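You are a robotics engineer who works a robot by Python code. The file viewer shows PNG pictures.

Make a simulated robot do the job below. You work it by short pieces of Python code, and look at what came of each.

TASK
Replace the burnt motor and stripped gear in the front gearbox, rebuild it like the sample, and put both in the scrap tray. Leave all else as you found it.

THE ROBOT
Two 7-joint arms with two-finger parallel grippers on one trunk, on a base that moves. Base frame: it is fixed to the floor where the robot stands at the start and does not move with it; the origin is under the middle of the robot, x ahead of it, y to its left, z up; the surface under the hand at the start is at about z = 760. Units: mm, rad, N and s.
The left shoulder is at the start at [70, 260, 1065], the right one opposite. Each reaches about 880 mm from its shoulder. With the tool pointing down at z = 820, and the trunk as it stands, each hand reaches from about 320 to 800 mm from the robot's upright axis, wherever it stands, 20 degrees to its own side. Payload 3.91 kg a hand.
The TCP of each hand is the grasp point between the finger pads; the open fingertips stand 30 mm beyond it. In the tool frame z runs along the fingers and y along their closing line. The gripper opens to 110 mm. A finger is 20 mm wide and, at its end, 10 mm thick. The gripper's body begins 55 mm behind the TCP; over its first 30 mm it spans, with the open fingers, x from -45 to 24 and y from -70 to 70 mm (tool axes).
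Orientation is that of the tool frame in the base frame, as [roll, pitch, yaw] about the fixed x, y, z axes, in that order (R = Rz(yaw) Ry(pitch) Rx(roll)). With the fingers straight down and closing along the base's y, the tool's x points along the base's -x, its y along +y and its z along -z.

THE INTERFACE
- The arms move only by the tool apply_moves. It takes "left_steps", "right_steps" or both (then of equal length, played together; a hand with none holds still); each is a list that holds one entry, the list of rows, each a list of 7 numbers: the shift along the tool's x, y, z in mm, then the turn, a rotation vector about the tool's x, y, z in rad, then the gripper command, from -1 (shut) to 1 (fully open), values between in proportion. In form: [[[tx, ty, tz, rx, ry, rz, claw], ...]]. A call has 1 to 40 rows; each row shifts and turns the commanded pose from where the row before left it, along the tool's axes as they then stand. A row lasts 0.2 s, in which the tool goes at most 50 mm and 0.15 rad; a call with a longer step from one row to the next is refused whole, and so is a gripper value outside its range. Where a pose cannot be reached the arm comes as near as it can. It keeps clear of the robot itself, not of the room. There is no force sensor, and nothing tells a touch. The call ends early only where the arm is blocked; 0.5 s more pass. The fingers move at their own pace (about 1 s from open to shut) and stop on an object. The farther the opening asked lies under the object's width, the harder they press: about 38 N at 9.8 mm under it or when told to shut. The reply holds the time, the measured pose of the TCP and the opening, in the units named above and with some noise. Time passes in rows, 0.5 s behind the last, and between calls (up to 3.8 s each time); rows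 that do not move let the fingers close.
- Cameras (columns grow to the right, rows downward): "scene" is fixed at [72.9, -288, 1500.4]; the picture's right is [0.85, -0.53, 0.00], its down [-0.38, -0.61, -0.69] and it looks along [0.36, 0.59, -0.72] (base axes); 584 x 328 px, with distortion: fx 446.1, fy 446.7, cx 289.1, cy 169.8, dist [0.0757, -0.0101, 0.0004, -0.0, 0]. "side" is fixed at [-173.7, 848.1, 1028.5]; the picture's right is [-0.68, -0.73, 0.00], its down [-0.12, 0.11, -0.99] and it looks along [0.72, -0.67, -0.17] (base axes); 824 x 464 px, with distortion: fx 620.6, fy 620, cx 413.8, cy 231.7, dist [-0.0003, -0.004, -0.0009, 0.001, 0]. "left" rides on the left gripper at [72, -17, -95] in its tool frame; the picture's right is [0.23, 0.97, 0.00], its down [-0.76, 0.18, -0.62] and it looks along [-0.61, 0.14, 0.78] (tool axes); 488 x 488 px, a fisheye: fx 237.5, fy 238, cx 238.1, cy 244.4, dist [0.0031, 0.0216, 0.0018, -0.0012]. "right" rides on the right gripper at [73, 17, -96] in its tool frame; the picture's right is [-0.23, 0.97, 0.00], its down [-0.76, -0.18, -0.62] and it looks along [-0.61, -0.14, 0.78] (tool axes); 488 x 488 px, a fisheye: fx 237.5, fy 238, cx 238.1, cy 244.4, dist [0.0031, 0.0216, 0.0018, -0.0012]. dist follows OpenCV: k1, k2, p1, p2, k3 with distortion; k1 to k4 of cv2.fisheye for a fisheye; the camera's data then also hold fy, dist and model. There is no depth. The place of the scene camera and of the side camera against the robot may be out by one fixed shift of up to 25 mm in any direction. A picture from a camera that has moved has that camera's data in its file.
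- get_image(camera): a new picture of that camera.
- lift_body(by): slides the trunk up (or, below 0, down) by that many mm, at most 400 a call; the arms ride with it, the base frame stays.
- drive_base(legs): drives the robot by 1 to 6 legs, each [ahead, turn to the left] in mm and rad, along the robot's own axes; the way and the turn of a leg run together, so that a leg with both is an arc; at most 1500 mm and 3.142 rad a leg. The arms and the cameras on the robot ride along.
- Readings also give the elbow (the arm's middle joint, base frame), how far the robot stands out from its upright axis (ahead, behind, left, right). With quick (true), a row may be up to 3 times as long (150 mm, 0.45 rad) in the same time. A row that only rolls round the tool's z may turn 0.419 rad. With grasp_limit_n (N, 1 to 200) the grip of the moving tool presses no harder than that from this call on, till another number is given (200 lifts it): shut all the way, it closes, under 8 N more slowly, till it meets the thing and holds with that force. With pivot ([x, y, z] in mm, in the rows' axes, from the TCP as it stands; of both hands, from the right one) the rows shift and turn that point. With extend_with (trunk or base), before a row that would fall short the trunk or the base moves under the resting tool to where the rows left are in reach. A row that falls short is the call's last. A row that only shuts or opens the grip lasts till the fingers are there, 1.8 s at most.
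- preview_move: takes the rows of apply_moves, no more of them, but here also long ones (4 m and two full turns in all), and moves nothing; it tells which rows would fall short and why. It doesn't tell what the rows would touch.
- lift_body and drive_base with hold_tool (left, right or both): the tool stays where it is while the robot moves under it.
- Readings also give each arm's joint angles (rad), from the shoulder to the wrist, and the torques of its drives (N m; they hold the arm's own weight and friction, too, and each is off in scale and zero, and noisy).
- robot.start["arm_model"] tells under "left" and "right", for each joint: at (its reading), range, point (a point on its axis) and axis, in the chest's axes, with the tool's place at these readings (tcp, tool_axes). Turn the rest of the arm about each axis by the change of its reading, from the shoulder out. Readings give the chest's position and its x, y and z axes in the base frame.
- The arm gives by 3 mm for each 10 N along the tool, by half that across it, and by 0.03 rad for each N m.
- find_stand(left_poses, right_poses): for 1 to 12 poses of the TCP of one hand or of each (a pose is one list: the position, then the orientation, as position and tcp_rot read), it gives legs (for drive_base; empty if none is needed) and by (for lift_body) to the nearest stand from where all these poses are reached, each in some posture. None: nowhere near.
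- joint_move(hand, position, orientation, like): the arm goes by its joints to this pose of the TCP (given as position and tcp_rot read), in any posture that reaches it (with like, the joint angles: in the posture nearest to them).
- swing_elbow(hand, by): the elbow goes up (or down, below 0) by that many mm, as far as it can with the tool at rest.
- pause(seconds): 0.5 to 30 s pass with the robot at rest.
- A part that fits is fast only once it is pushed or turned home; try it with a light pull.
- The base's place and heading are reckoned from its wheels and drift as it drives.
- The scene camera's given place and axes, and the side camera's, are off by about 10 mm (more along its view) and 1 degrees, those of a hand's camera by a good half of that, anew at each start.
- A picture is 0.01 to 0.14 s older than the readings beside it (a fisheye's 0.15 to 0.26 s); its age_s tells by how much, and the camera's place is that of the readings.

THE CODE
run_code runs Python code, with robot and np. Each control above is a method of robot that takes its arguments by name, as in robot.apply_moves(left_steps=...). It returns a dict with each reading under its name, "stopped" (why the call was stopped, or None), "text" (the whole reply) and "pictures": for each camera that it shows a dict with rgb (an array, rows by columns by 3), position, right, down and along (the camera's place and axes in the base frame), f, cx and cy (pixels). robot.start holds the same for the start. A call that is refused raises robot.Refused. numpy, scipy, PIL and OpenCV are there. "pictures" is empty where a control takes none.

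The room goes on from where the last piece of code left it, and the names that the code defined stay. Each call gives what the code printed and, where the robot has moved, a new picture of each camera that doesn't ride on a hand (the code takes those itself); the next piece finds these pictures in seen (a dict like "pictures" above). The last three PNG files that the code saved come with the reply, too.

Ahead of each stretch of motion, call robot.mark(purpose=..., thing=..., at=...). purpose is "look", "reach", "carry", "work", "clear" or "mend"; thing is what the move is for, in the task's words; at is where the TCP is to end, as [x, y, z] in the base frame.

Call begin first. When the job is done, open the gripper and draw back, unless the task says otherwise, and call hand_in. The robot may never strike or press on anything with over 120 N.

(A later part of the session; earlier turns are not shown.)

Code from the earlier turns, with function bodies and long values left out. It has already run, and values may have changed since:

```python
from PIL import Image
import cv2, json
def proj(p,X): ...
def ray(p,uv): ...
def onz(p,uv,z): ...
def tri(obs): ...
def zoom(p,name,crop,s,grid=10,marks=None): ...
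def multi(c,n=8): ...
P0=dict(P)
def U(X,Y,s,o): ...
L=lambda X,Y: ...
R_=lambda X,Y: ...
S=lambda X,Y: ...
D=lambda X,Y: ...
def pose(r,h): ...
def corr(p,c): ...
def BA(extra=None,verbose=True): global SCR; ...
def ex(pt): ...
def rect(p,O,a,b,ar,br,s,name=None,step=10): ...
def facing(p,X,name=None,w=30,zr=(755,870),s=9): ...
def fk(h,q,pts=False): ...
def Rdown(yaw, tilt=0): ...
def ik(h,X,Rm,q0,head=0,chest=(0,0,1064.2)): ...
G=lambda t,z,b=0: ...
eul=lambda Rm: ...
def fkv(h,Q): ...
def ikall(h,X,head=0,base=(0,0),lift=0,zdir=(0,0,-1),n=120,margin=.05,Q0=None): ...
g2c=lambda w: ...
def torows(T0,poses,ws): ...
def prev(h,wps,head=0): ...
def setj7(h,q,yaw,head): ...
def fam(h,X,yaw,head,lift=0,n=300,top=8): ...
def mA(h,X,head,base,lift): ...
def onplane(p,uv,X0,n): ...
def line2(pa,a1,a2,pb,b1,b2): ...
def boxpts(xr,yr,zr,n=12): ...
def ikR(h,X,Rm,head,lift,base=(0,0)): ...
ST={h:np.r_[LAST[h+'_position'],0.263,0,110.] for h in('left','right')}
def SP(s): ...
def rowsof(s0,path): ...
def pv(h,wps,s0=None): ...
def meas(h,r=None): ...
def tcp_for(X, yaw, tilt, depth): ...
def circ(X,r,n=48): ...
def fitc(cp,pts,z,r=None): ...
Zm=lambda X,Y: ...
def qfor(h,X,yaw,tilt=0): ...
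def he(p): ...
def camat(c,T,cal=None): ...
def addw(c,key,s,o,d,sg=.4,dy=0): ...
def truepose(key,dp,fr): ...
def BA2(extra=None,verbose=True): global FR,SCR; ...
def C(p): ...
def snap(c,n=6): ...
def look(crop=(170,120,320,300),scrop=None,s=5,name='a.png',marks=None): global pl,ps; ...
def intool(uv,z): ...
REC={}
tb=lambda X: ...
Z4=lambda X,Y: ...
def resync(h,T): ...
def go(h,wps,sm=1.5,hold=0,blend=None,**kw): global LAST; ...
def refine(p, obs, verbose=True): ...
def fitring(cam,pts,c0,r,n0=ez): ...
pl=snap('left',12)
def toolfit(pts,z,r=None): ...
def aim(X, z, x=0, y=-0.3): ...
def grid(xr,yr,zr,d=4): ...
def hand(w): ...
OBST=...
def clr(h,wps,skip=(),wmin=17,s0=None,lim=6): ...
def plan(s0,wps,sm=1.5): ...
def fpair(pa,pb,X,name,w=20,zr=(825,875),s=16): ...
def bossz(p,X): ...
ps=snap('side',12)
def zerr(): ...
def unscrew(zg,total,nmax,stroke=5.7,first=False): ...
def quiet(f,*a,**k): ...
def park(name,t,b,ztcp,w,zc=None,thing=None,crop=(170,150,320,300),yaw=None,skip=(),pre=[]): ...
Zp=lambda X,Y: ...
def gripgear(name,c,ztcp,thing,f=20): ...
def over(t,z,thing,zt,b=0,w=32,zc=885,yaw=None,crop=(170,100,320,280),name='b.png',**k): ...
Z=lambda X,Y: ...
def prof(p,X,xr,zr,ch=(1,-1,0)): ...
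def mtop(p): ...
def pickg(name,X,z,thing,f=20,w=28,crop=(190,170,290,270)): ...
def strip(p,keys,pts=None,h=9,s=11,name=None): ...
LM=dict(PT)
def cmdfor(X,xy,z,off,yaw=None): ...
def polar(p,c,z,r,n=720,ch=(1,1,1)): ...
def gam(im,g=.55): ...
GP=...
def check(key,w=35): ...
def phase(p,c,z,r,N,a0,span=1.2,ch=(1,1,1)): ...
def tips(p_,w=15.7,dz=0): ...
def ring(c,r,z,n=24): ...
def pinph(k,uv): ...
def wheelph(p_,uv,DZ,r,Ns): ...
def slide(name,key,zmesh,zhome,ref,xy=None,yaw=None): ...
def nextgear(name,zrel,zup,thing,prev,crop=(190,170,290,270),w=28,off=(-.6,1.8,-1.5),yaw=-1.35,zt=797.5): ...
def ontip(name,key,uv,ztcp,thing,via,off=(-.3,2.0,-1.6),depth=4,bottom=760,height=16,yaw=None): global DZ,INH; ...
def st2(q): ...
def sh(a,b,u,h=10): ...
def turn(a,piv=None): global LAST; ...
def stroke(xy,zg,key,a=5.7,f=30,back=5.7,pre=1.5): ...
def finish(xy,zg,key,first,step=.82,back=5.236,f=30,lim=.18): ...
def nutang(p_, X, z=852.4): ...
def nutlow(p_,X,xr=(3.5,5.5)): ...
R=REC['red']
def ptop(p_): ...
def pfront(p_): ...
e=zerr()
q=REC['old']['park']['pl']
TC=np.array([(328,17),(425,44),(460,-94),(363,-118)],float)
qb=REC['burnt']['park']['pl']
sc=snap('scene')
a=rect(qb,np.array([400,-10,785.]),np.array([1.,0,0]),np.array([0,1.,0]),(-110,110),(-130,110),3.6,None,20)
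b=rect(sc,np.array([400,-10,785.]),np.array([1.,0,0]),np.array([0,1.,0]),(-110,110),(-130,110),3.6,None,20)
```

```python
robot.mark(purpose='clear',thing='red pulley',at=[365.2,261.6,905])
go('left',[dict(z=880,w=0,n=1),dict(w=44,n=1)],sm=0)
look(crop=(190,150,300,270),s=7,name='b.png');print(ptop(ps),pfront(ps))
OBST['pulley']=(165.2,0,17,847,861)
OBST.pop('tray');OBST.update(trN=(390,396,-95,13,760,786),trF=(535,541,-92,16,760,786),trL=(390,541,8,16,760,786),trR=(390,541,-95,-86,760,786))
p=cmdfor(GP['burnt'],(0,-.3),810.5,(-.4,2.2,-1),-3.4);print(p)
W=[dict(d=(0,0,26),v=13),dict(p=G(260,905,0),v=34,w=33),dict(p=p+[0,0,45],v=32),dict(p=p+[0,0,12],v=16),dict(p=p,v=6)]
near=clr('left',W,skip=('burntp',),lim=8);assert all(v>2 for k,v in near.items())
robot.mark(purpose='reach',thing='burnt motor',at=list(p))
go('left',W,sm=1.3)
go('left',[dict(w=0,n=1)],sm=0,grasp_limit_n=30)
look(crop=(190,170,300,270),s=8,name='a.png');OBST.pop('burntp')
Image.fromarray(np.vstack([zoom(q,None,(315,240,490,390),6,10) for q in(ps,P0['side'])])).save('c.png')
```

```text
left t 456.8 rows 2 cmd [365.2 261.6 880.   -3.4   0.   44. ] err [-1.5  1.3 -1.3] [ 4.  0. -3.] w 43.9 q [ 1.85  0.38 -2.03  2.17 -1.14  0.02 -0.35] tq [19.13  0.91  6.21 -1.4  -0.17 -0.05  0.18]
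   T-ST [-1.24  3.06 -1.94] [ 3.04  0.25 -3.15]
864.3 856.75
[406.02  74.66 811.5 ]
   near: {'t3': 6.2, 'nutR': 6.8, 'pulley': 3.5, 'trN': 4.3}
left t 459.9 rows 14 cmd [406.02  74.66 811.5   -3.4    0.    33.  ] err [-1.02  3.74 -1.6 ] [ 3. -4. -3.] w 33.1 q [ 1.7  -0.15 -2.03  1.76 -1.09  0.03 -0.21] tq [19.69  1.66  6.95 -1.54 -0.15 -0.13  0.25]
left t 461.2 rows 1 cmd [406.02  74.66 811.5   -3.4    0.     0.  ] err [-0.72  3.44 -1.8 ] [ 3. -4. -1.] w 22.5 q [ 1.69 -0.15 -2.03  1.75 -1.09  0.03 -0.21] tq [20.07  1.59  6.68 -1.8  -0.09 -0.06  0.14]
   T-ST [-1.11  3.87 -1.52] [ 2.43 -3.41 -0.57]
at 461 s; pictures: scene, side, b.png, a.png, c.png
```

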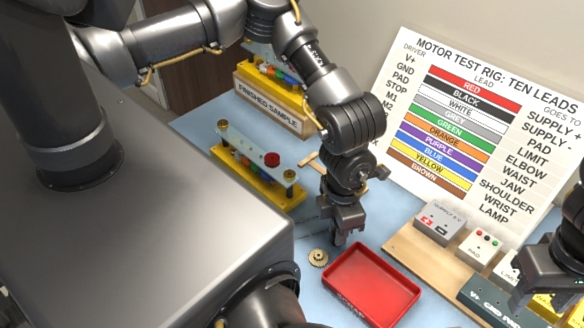

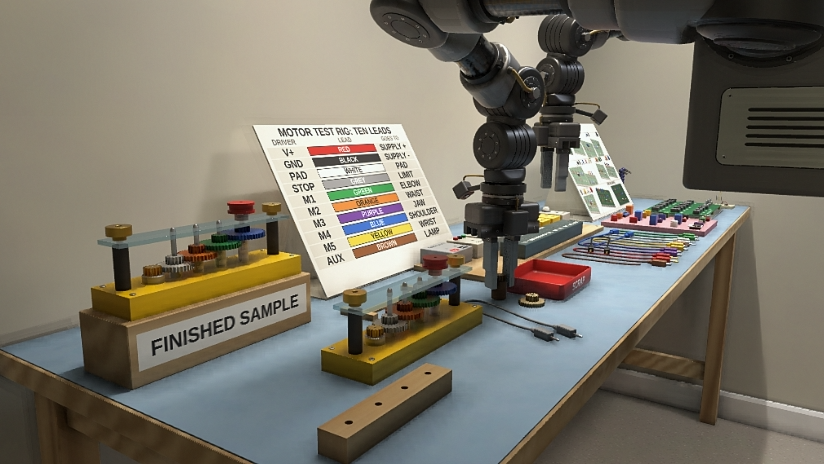

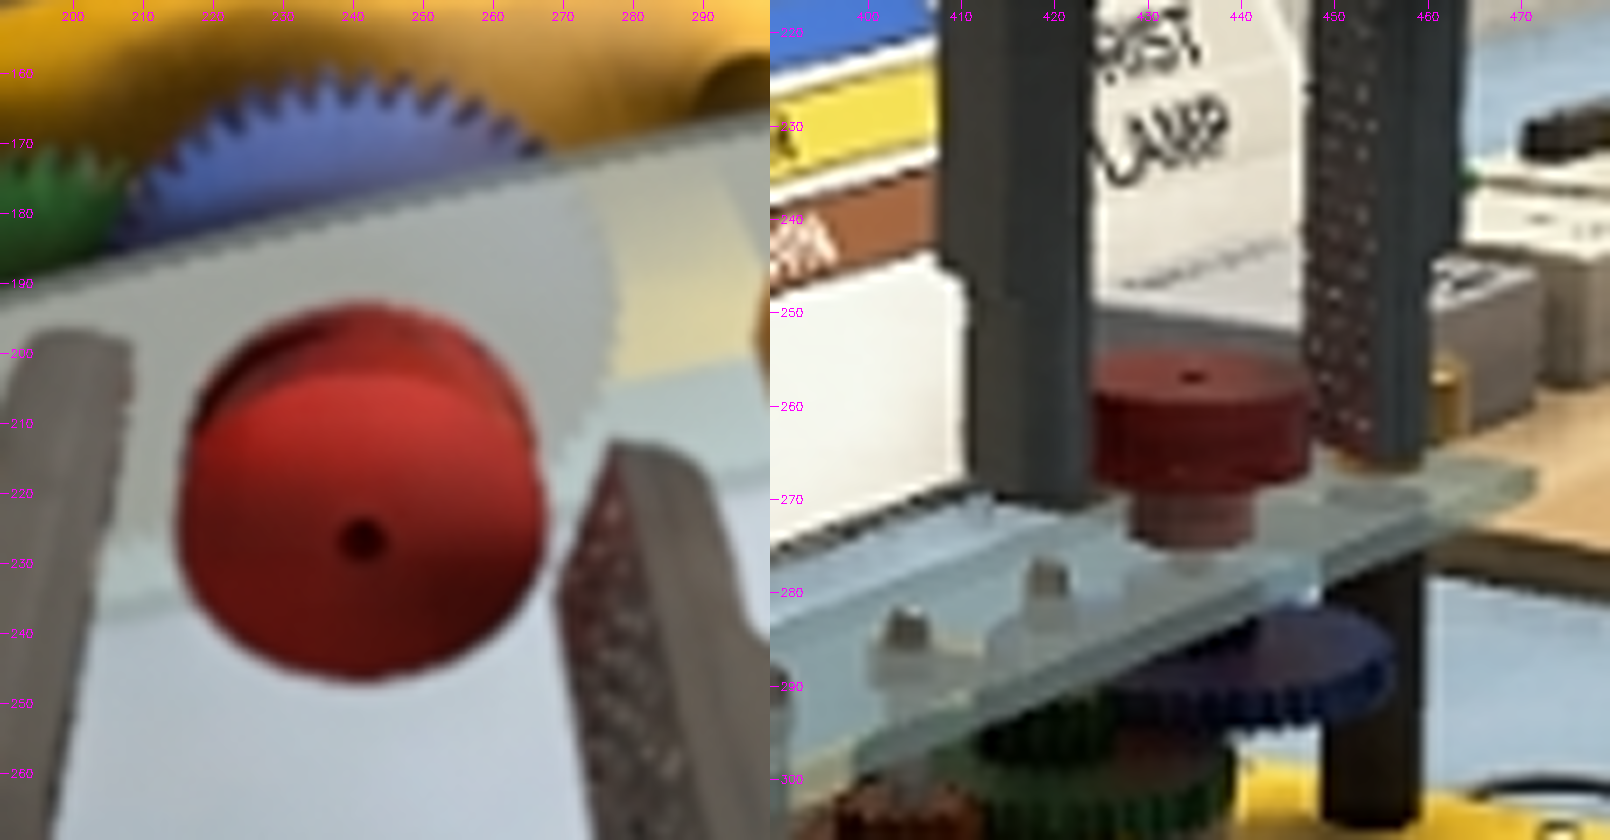

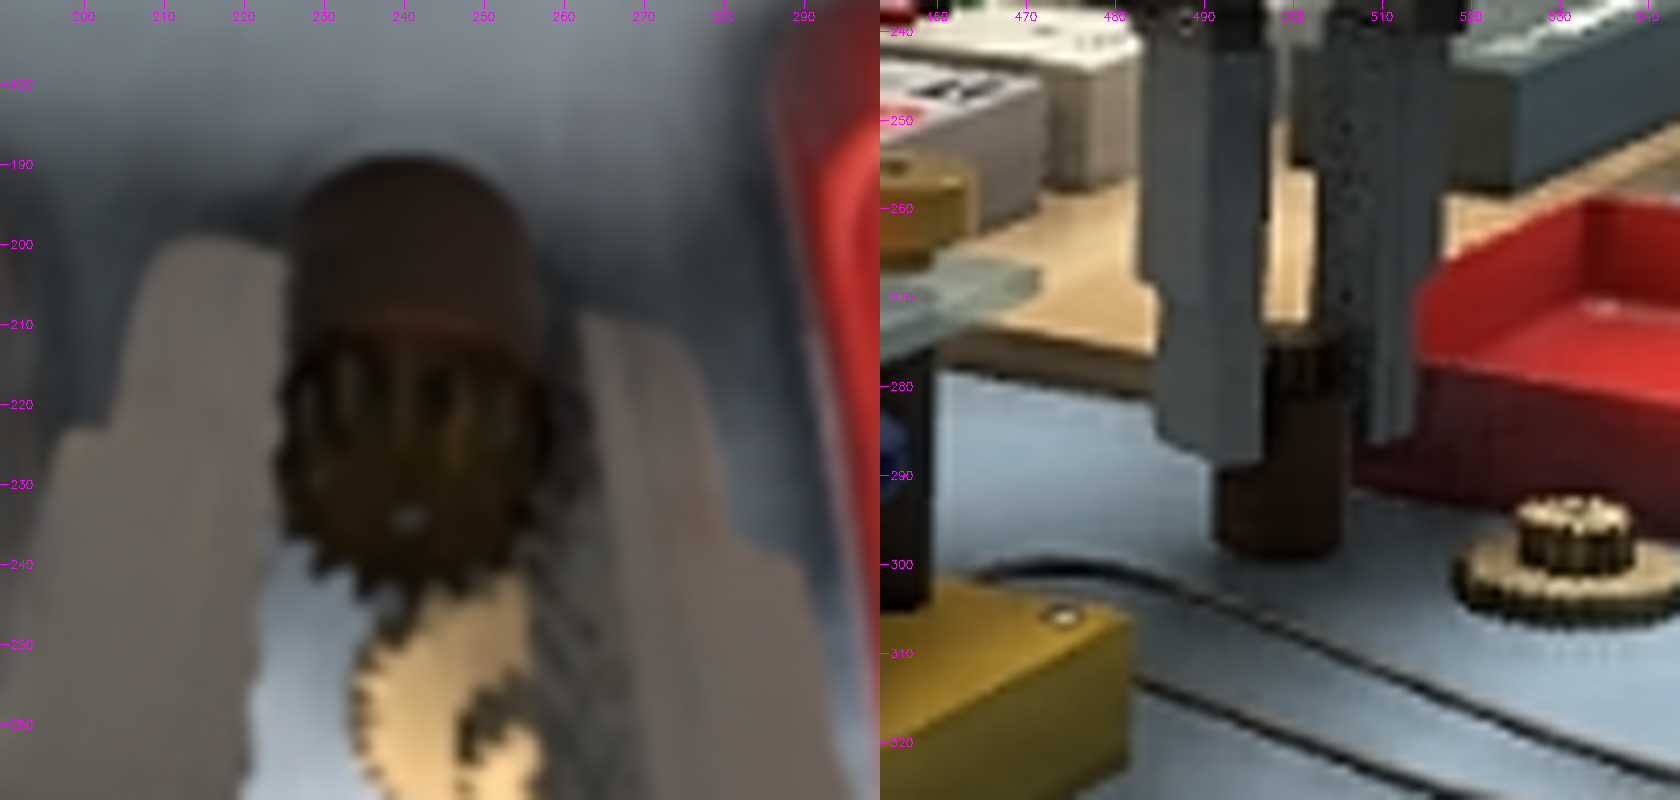

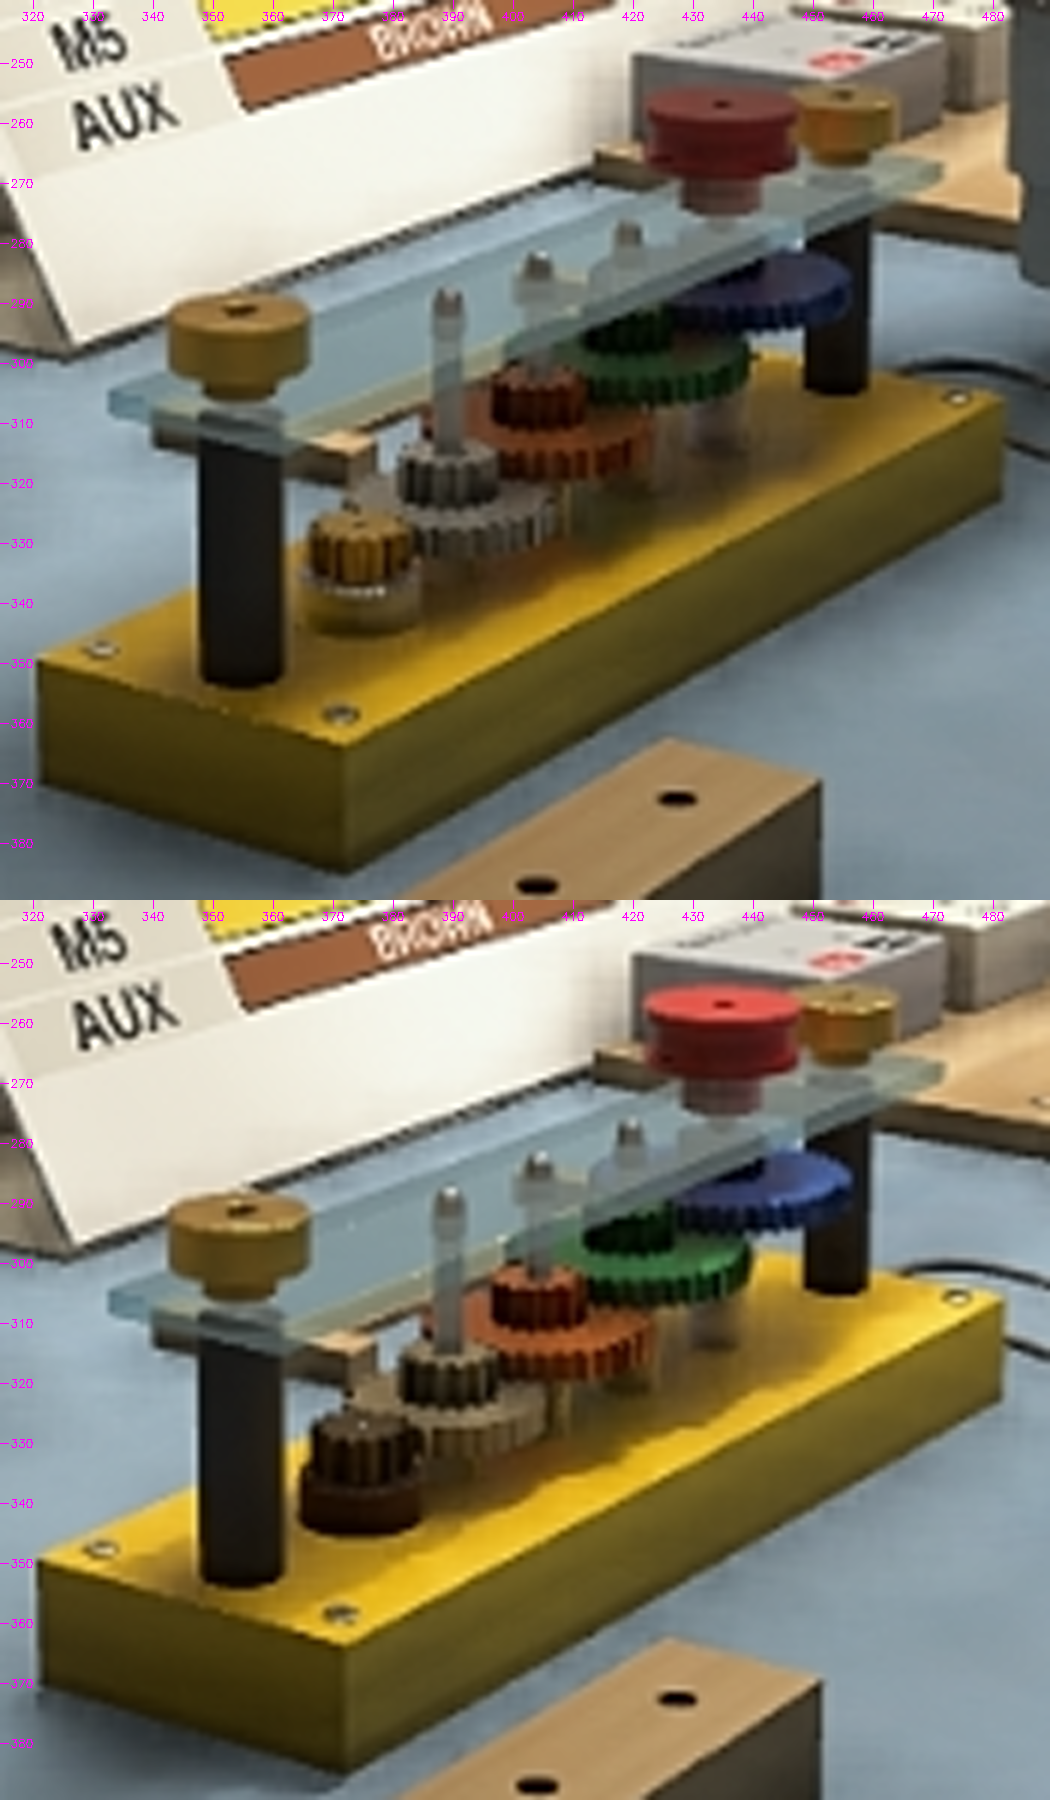

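```python
p=G(433,813.8,-19)-np.array([-.8,3,0]);s=ST['left'][:3]
W=[dict(d=(0,0,12),v=9),dict(z=856,v=22),dict(p=np.r_[p[:2],856],v=24),dict(p=p+[0,0,8],v=18),dict(p=p,v=3.5)]
near=clr('left',W+[dict(w=33)],lim=8,wmin=23);pv('left',W)
robot.mark(purpose='carry',thing='burnt motor',at=list(p))
go('left',W,sm=1.3,hold=1)
look(crop=(170,150,320,290),s=6,name='a.png')
```

```text
near: {'trL': 6.0}
12 rows: every row is in reach
left t 463.9 rows 13 cmd [406.95  -4.   813.8   -3.4    0.     0.  ] err [-1.35  1.8  -0.3 ] [ 3. -4. -1.] w 22.5 q [ 1.69 -0.35 -2.    1.57 -1.1   0.1  -0.17] tq [17.95  1.86  6.27 -1.86  0.02 -0.21  0.17]
   T-ST [-0.89  2.73 -1.11] [ 2.43 -3.32 -1.92]
at 464 s; pictures: scene, side, a.png
```

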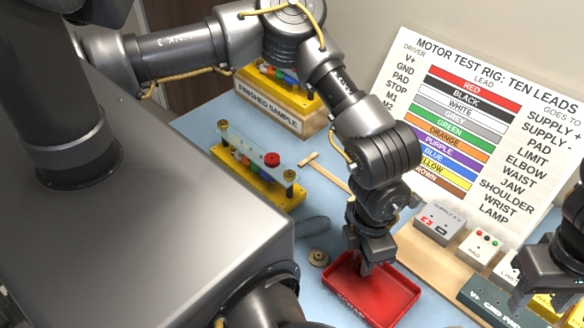

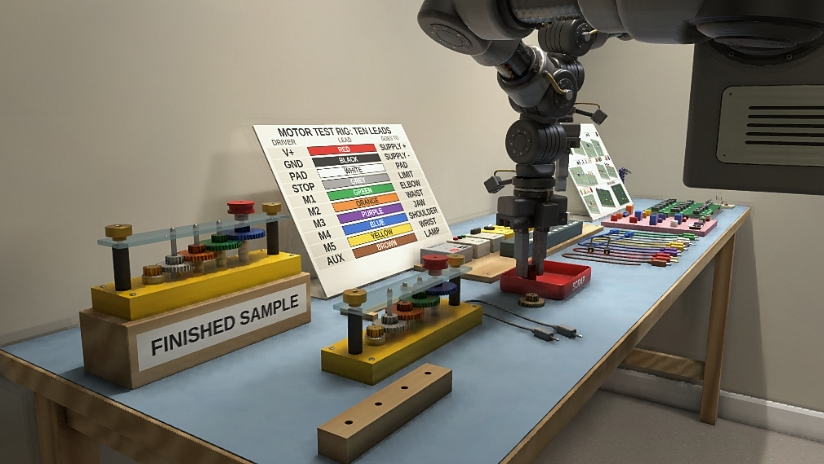

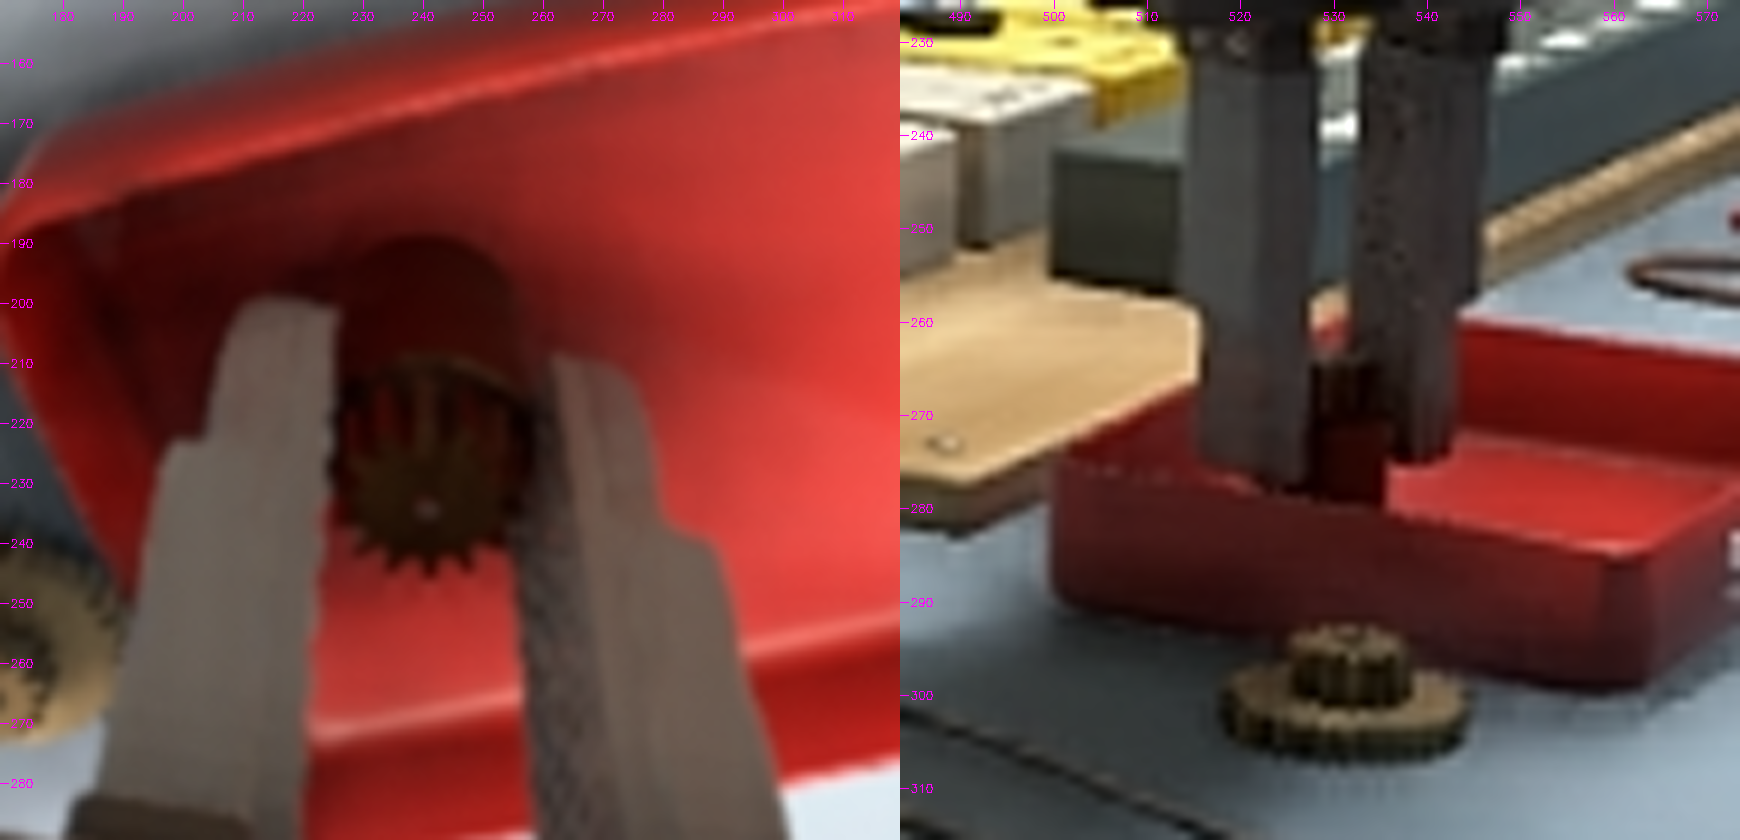

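```python
robot.mark(purpose='clear',thing='burnt motor',at=[407,-4,845])
go('left',[dict(w=33,n=1)],sm=0)
look(crop=(170,150,320,290),s=6,name='b.png')
OBST['burntt']=(433,-19,12,762,800)
GP['old']=onz(C(REC['old']['park']['pl']),np.array([238.7,225.8]),776)
p=cmdfor(GP['old'],(0,-.3),797.5,(-.8,2.8,-1.2),-3.4);print(p)
W=[dict(z=844,v=13),dict(p=p+[0,0,44],v=24,w=28),dict(p=p+[0,0,9],v=16),dict(p=p,v=4.5)]
near=clr('left',W,skip=('oldp',),lim=8);assert all(v>2 for k,v in near.items())
robot.mark(purpose='reach',thing='stripped gear',at=list(p))
go('left',W,sm=1.3)
go('left',[dict(w=0,n=1)],sm=0,grasp_limit_n=20)
look(crop=(170,150,320,290),s=6,name='a.png');OBST.pop('oldp')
```

```text
left t 464.7 rows 1 cmd [406.95  -4.   813.8   -3.4    0.    33.  ] err [-1.75  3.    0.  ] [ 3. -4. -3.] w 33.3 q [ 1.68 -0.35 -2.    1.57 -1.1   0.1  -0.17] tq [19.2   2.48  6.6  -1.76 -0.13 -0.07  0.22]
   T-ST [-1.63  3.6  -0.93] [ 1.97 -2.89 -2.41]
[351.7   61.54 798.7 ]
   near: {'trN': 5.7, 'trL': 6.0, 'burntt': 3.1}
left t 467.4 rows 12 cmd [351.7   61.54 798.7   -3.4    0.    28.  ] err [-1.2   4.06 -0.6 ] [-1. -2. -2.] w 28.5 q [ 1.65 -0.18 -2.02  1.91 -1.1  -0.08 -0.04] tq [18.25  0.9   7.02 -0.81 -0.08 -0.19  0.17]
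left t 468.5 rows 1 cmd [351.7   61.54 798.7   -3.4    0.     0.  ] err [ 1.1   1.86 -1.5 ] [-1. -2. -2.] w 14.8 q [ 1.65 -0.18 -2.02  1.9  -1.1  -0.07 -0.04] tq [18.16  1.11  6.84 -1.15 -0.08 -0.01  0.16]
   T-ST [ 0.83  3.42 -1.54] [-1.24 -2.52 -1.65]
at 469 s; pictures: scene, side, b.png, a.png
```

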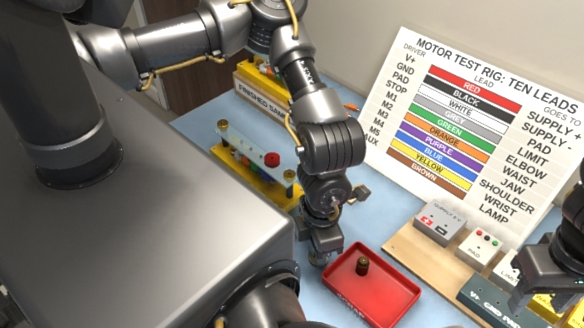

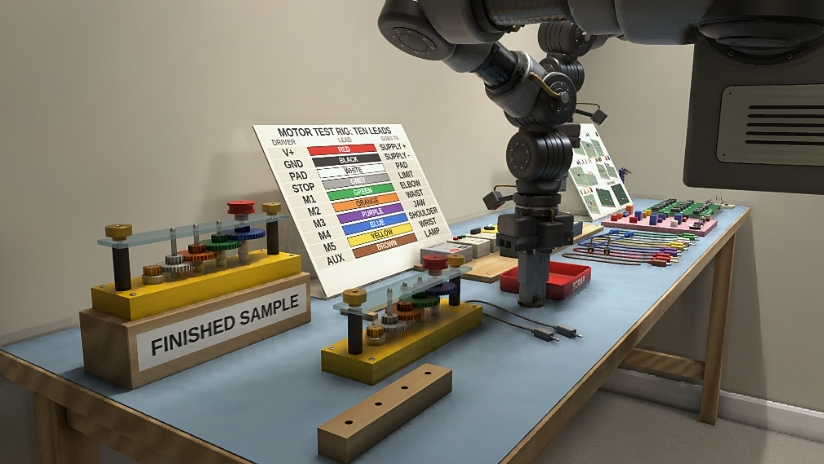

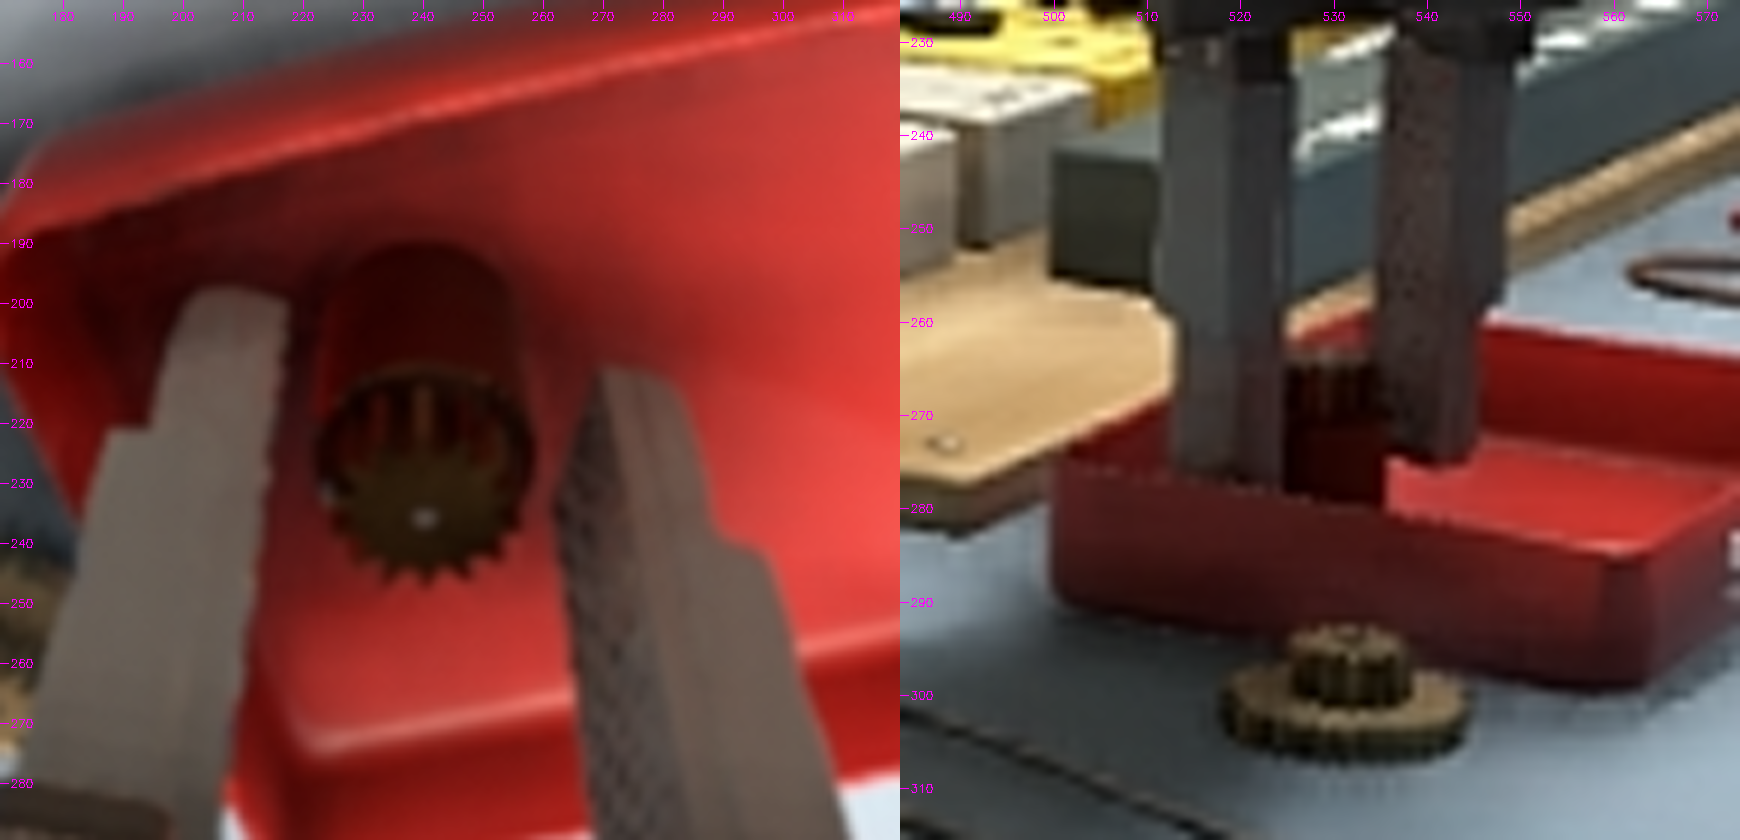

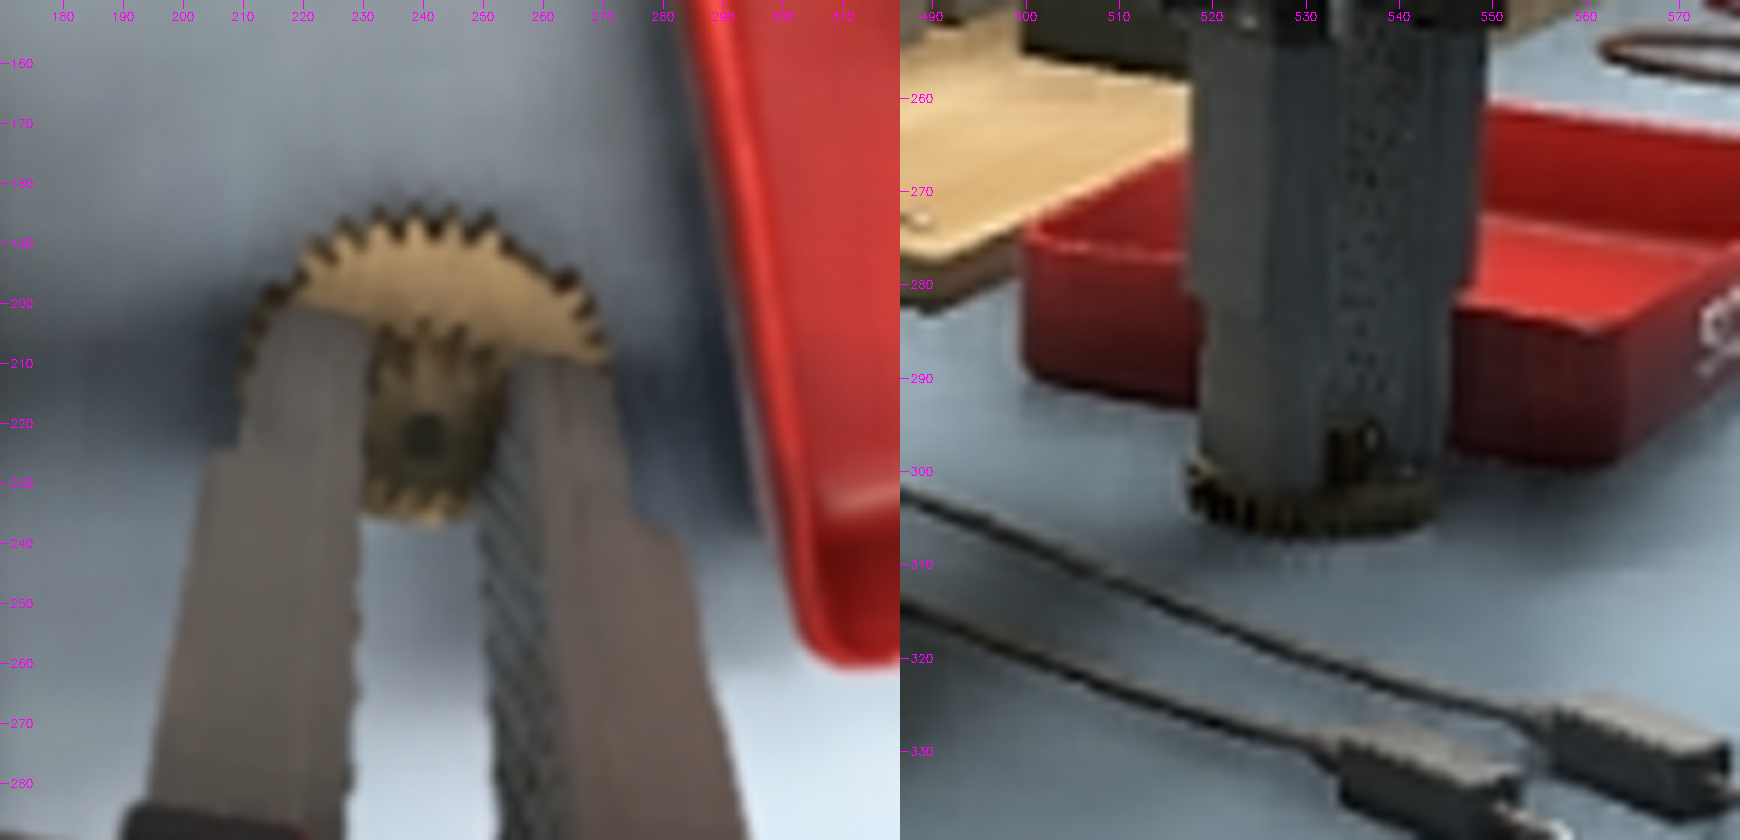

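```python
p=G(440,802,-59)-np.array([0,3,0])
W=[dict(d=(0,0,12),v=9),dict(z=843,v=22),dict(p=np.r_[p[:2],843],v=24),dict(p=p+[0,0,8],v=18),dict(p=p,v=3.5)]
near=clr('left',W+[dict(w=28)],lim=10);assert all(v>3 for v in near.values());pv('left',W)
robot.mark(purpose='carry',thing='stripped gear',at=list(p))
go('left',W,sm=1.3,hold=1)
look(crop=(170,150,320,290),s=6,name='a.png')
```

```text
near: {'trR': 6.1}
12 rows: every row is in reach
left t 471.2 rows 13 cmd [368.68 -19.64 802.    -3.4    0.     0.  ] err [-0.08  1.54  0.  ] [ 1. -1. -2.] w 14.8 q [ 1.66 -0.39 -1.99  1.66 -1.11  0.04 -0.06] tq [17.17  2.61  6.62 -1.36 -0.09 -0.09  0.18]
   T-ST [-0.31  2.52 -0.66] [-0.11 -2.66 -2.08]
at 471 s; pictures: scene, side, a.png
```

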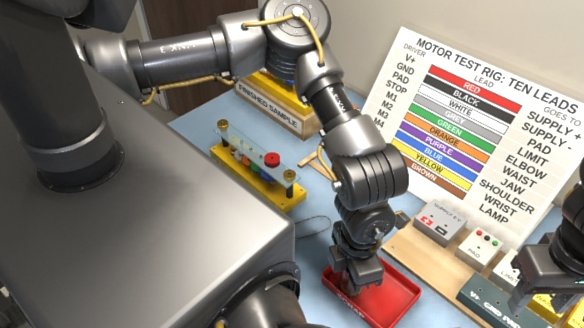

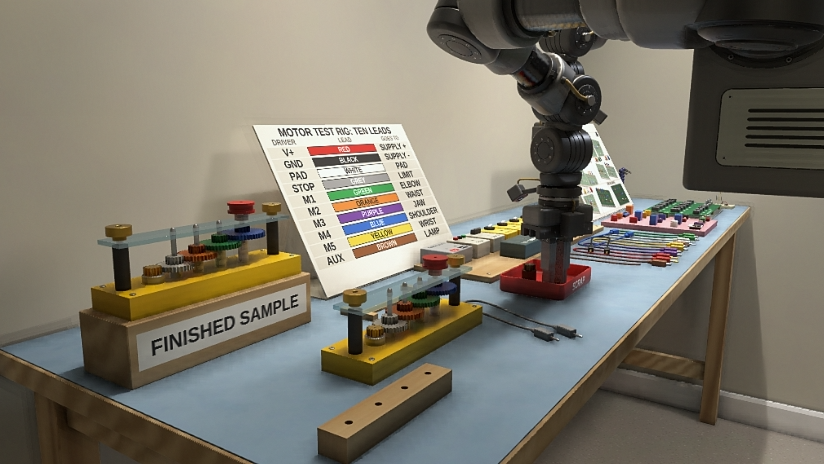

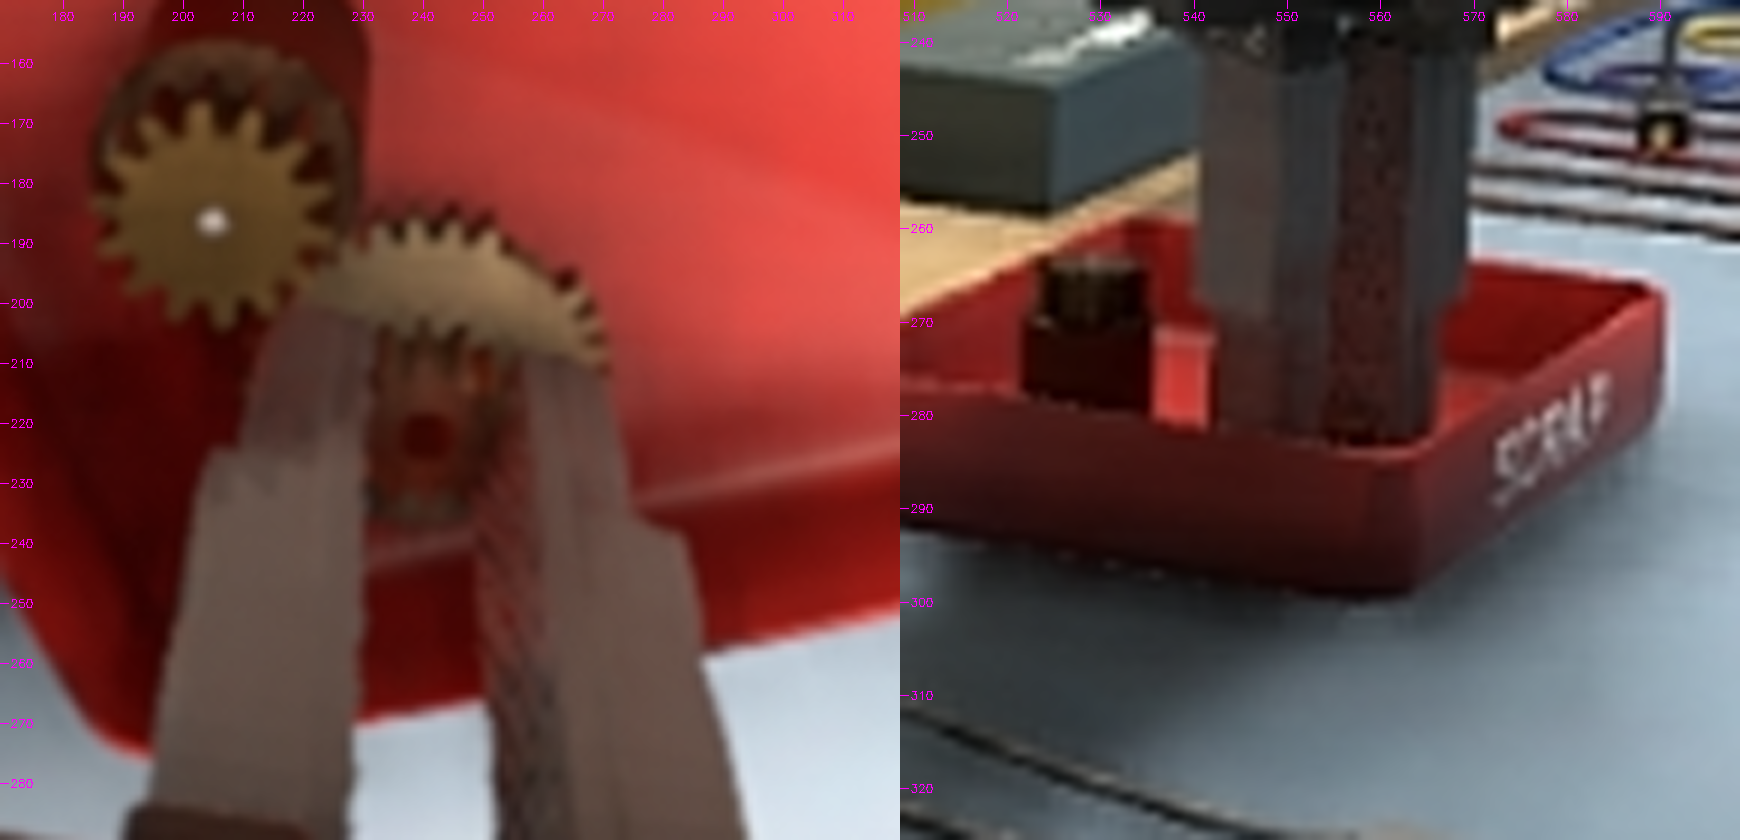

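```python
W=[dict(z=850,v=15),dict(p=(370,120,960),v=30,w=110)]
s0=ST['left'].copy(); s0[5]=28
print(OBST)
clr('left',W,s0=s0,lim=25)
pv('left',W,s0=s0)
print(plan(s0,W,1.5).round(1))
look()
```

```text
{'base': (-14, 231, -35, 35, 760, 784), 'postL': (0, 0, 8, 784, 833), 'postR': (217.2, 0, 8, 784, 833), 'studL': (0, 0, 3, 833, 853), 'studR': (217.2, 0, 3, 833, 853), 't1': (64.8, 0, 3, 784, 843), 't2': (95.4, 0, 3, 784, 843), 't3': (129, 0, 3, 784, 843), 't4': (165.3, 0, 3, 784, 859), 'rack': (-148, 21, -110, -78, 760, 784), 'sample': (-165, 100, 158, 245, 760, 822), 'sample2': (-160, 95, 165, 240, 822, 922), 'rig': (428, 900, 50, 215, 760, 772), 'rigbox': (438, 900, 130, 215, 760, 802), 'chart': (188, 615, 208, 400, 760, 1025), 'H1': (151, 165, 87, 153, 760, 772), 'H2': (303, 318, 87, 153, 760, 772), 'H3': (151, 318, 113, 127, 760, 772), 'sl4': (165.2, 0, 5.5, 784, 817), 'sl3': (129, 0, 5.5, 784, 809), 'sl2': (95.4, 0, 5.5, 784, 801), 'sl1': (64.7, 0, 5.5, 784, 793), 'motor': (36.3, 0, 12, 784, 802), 'white': (64.6, 0, 21.3, 793, 799), 'whitep': (64.6, 0, 9, 799, 809), 'orange': (95, 0, 24, 801, 807), 'orangepin': (95, 0, 9, 807, 817), 'green': (129, 0, 26, 810, 816), 'greenpin': (129, 0, 9, 816, 826), 'blue': (165.2, 0, 28, 817, 823), 'bluepin': (165.2, 0, 9, 823, 833), 'plate': (-14, 232, -20, 20, 833, 838), 'nutL': (0, 0, 13, 838, 853), 'nutR': (217.6, 0, 13, 838, 853), 'spacerh': (165.2, 0, 9, 838, 846), 'pulley': (165.2, 0, 17, 847, 861), 'trN': (390, 396, -95, 13, 760, 786), 'trF': (535, 541, -92, 16, 760, 786), 'trL': (390, 541, 8, 16, 760, 786), 'trR': (390, 541, -95, -86, 760, 786), 'burntt': (433, -19, 12, 762, 800)}
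   near: {'trN': 19.4, 'trR': 6.1, 'burntt': 10.5}
11 rows: every row is in reach
[[368.7 -19.6 807.   -3.4   0.   28. ]
 [368.7 -19.6 819.7  -3.4   0.   28. ]
 [368.7 -19.6 834.2  -3.4   0.   28. ]
 [368.7 -15.6 849.3  -3.4   0.   30.4]
 [368.9   1.1 866.3  -3.4   0.   40.2]
 [369.1  23.9 884.3  -3.4   0.   53.5]
 [369.3  46.6 902.2  -3.4   0.   66.9]
 [369.5  69.4 920.1  -3.4   0.   80.3]
 [369.7  92.1 938.1  -3.4   0.   93.6]
 [369.9 112.2 953.8  -3.4   0.  105.4]
 [370.  120.  960.   -3.4   0.  110. ]]
   T-ST [-0.31  2.52 -0.66] [-0.11 -2.66 -2.08]
at 471 s; pictures: scene, side, a.png
```

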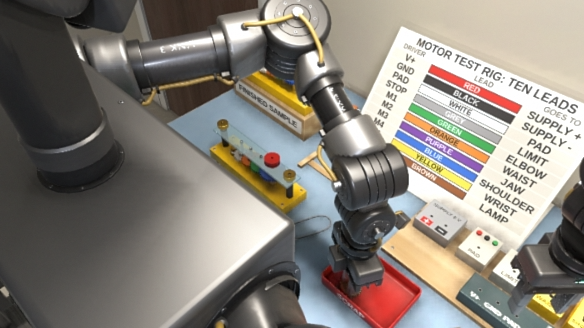

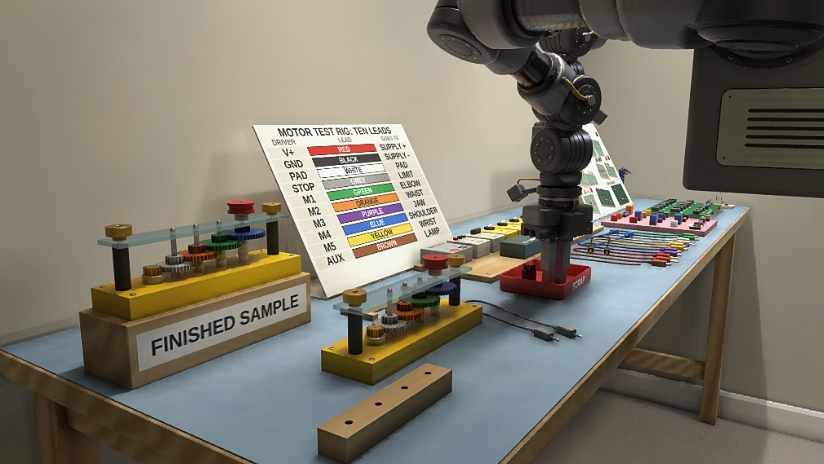

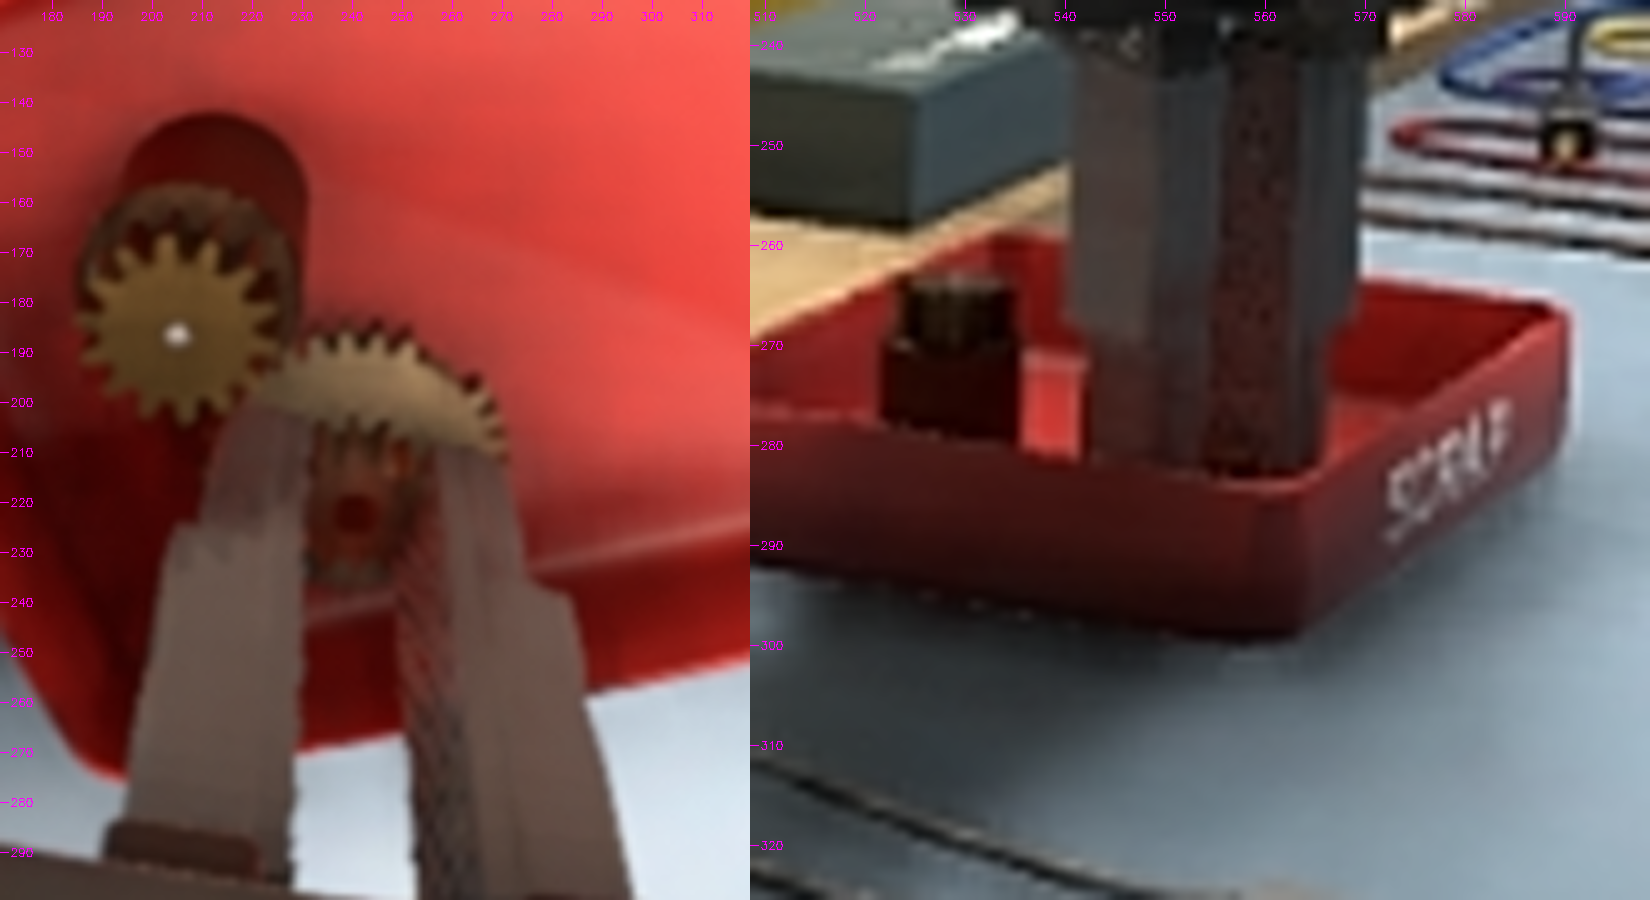

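```python
robot.mark(purpose='clear',thing='stripped gear',at=[370,120,960])
go('left',[dict(w=28,n=1)],sm=0)
go('left',W,hold=2)
pl=snap('left');ps=snap('side');pc=snap('scene')
Image.fromarray(cv2.resize(pl['rgb'],None,fx=2,fy=2,interpolation=cv2.INTER_CUBIC)).save('a.png')
a=zoom(P0['side'],None,(280,220,620,464),3,0);b=zoom(ps,None,(280,220,620,464),3,0)
Image.fromarray(np.vstack([a,b])).save('b.png')
zoom(pc,'c.png',(190,90,470,328),4,0)
```

```text
left t 472.0 rows 1 cmd [368.68 -19.64 802.    -3.4    0.    28.  ] err [ 0.12  1.44 -0.2 ] [ 1. -1. -2.] w 27.7 q [ 1.66 -0.39 -1.99  1.66 -1.11  0.04 -0.06] tq [17.37  2.21  7.11 -1.4  -0.12 -0.05  0.21]
left t 474.7 rows 13 cmd [370.  120.  960.   -3.4   0.  110. ] err [-1.4  2.2 -1.2] [-1. -1. -2.] w 109.8 q [ 1.97  0.05 -1.78  2.08 -1.21  0.26 -0.07] tq [18.53  3.33  6.47 -2.89 -0.26  0.03  0.23]
at 475 s; pictures: scene, side, a.png, b.png, c.png
```

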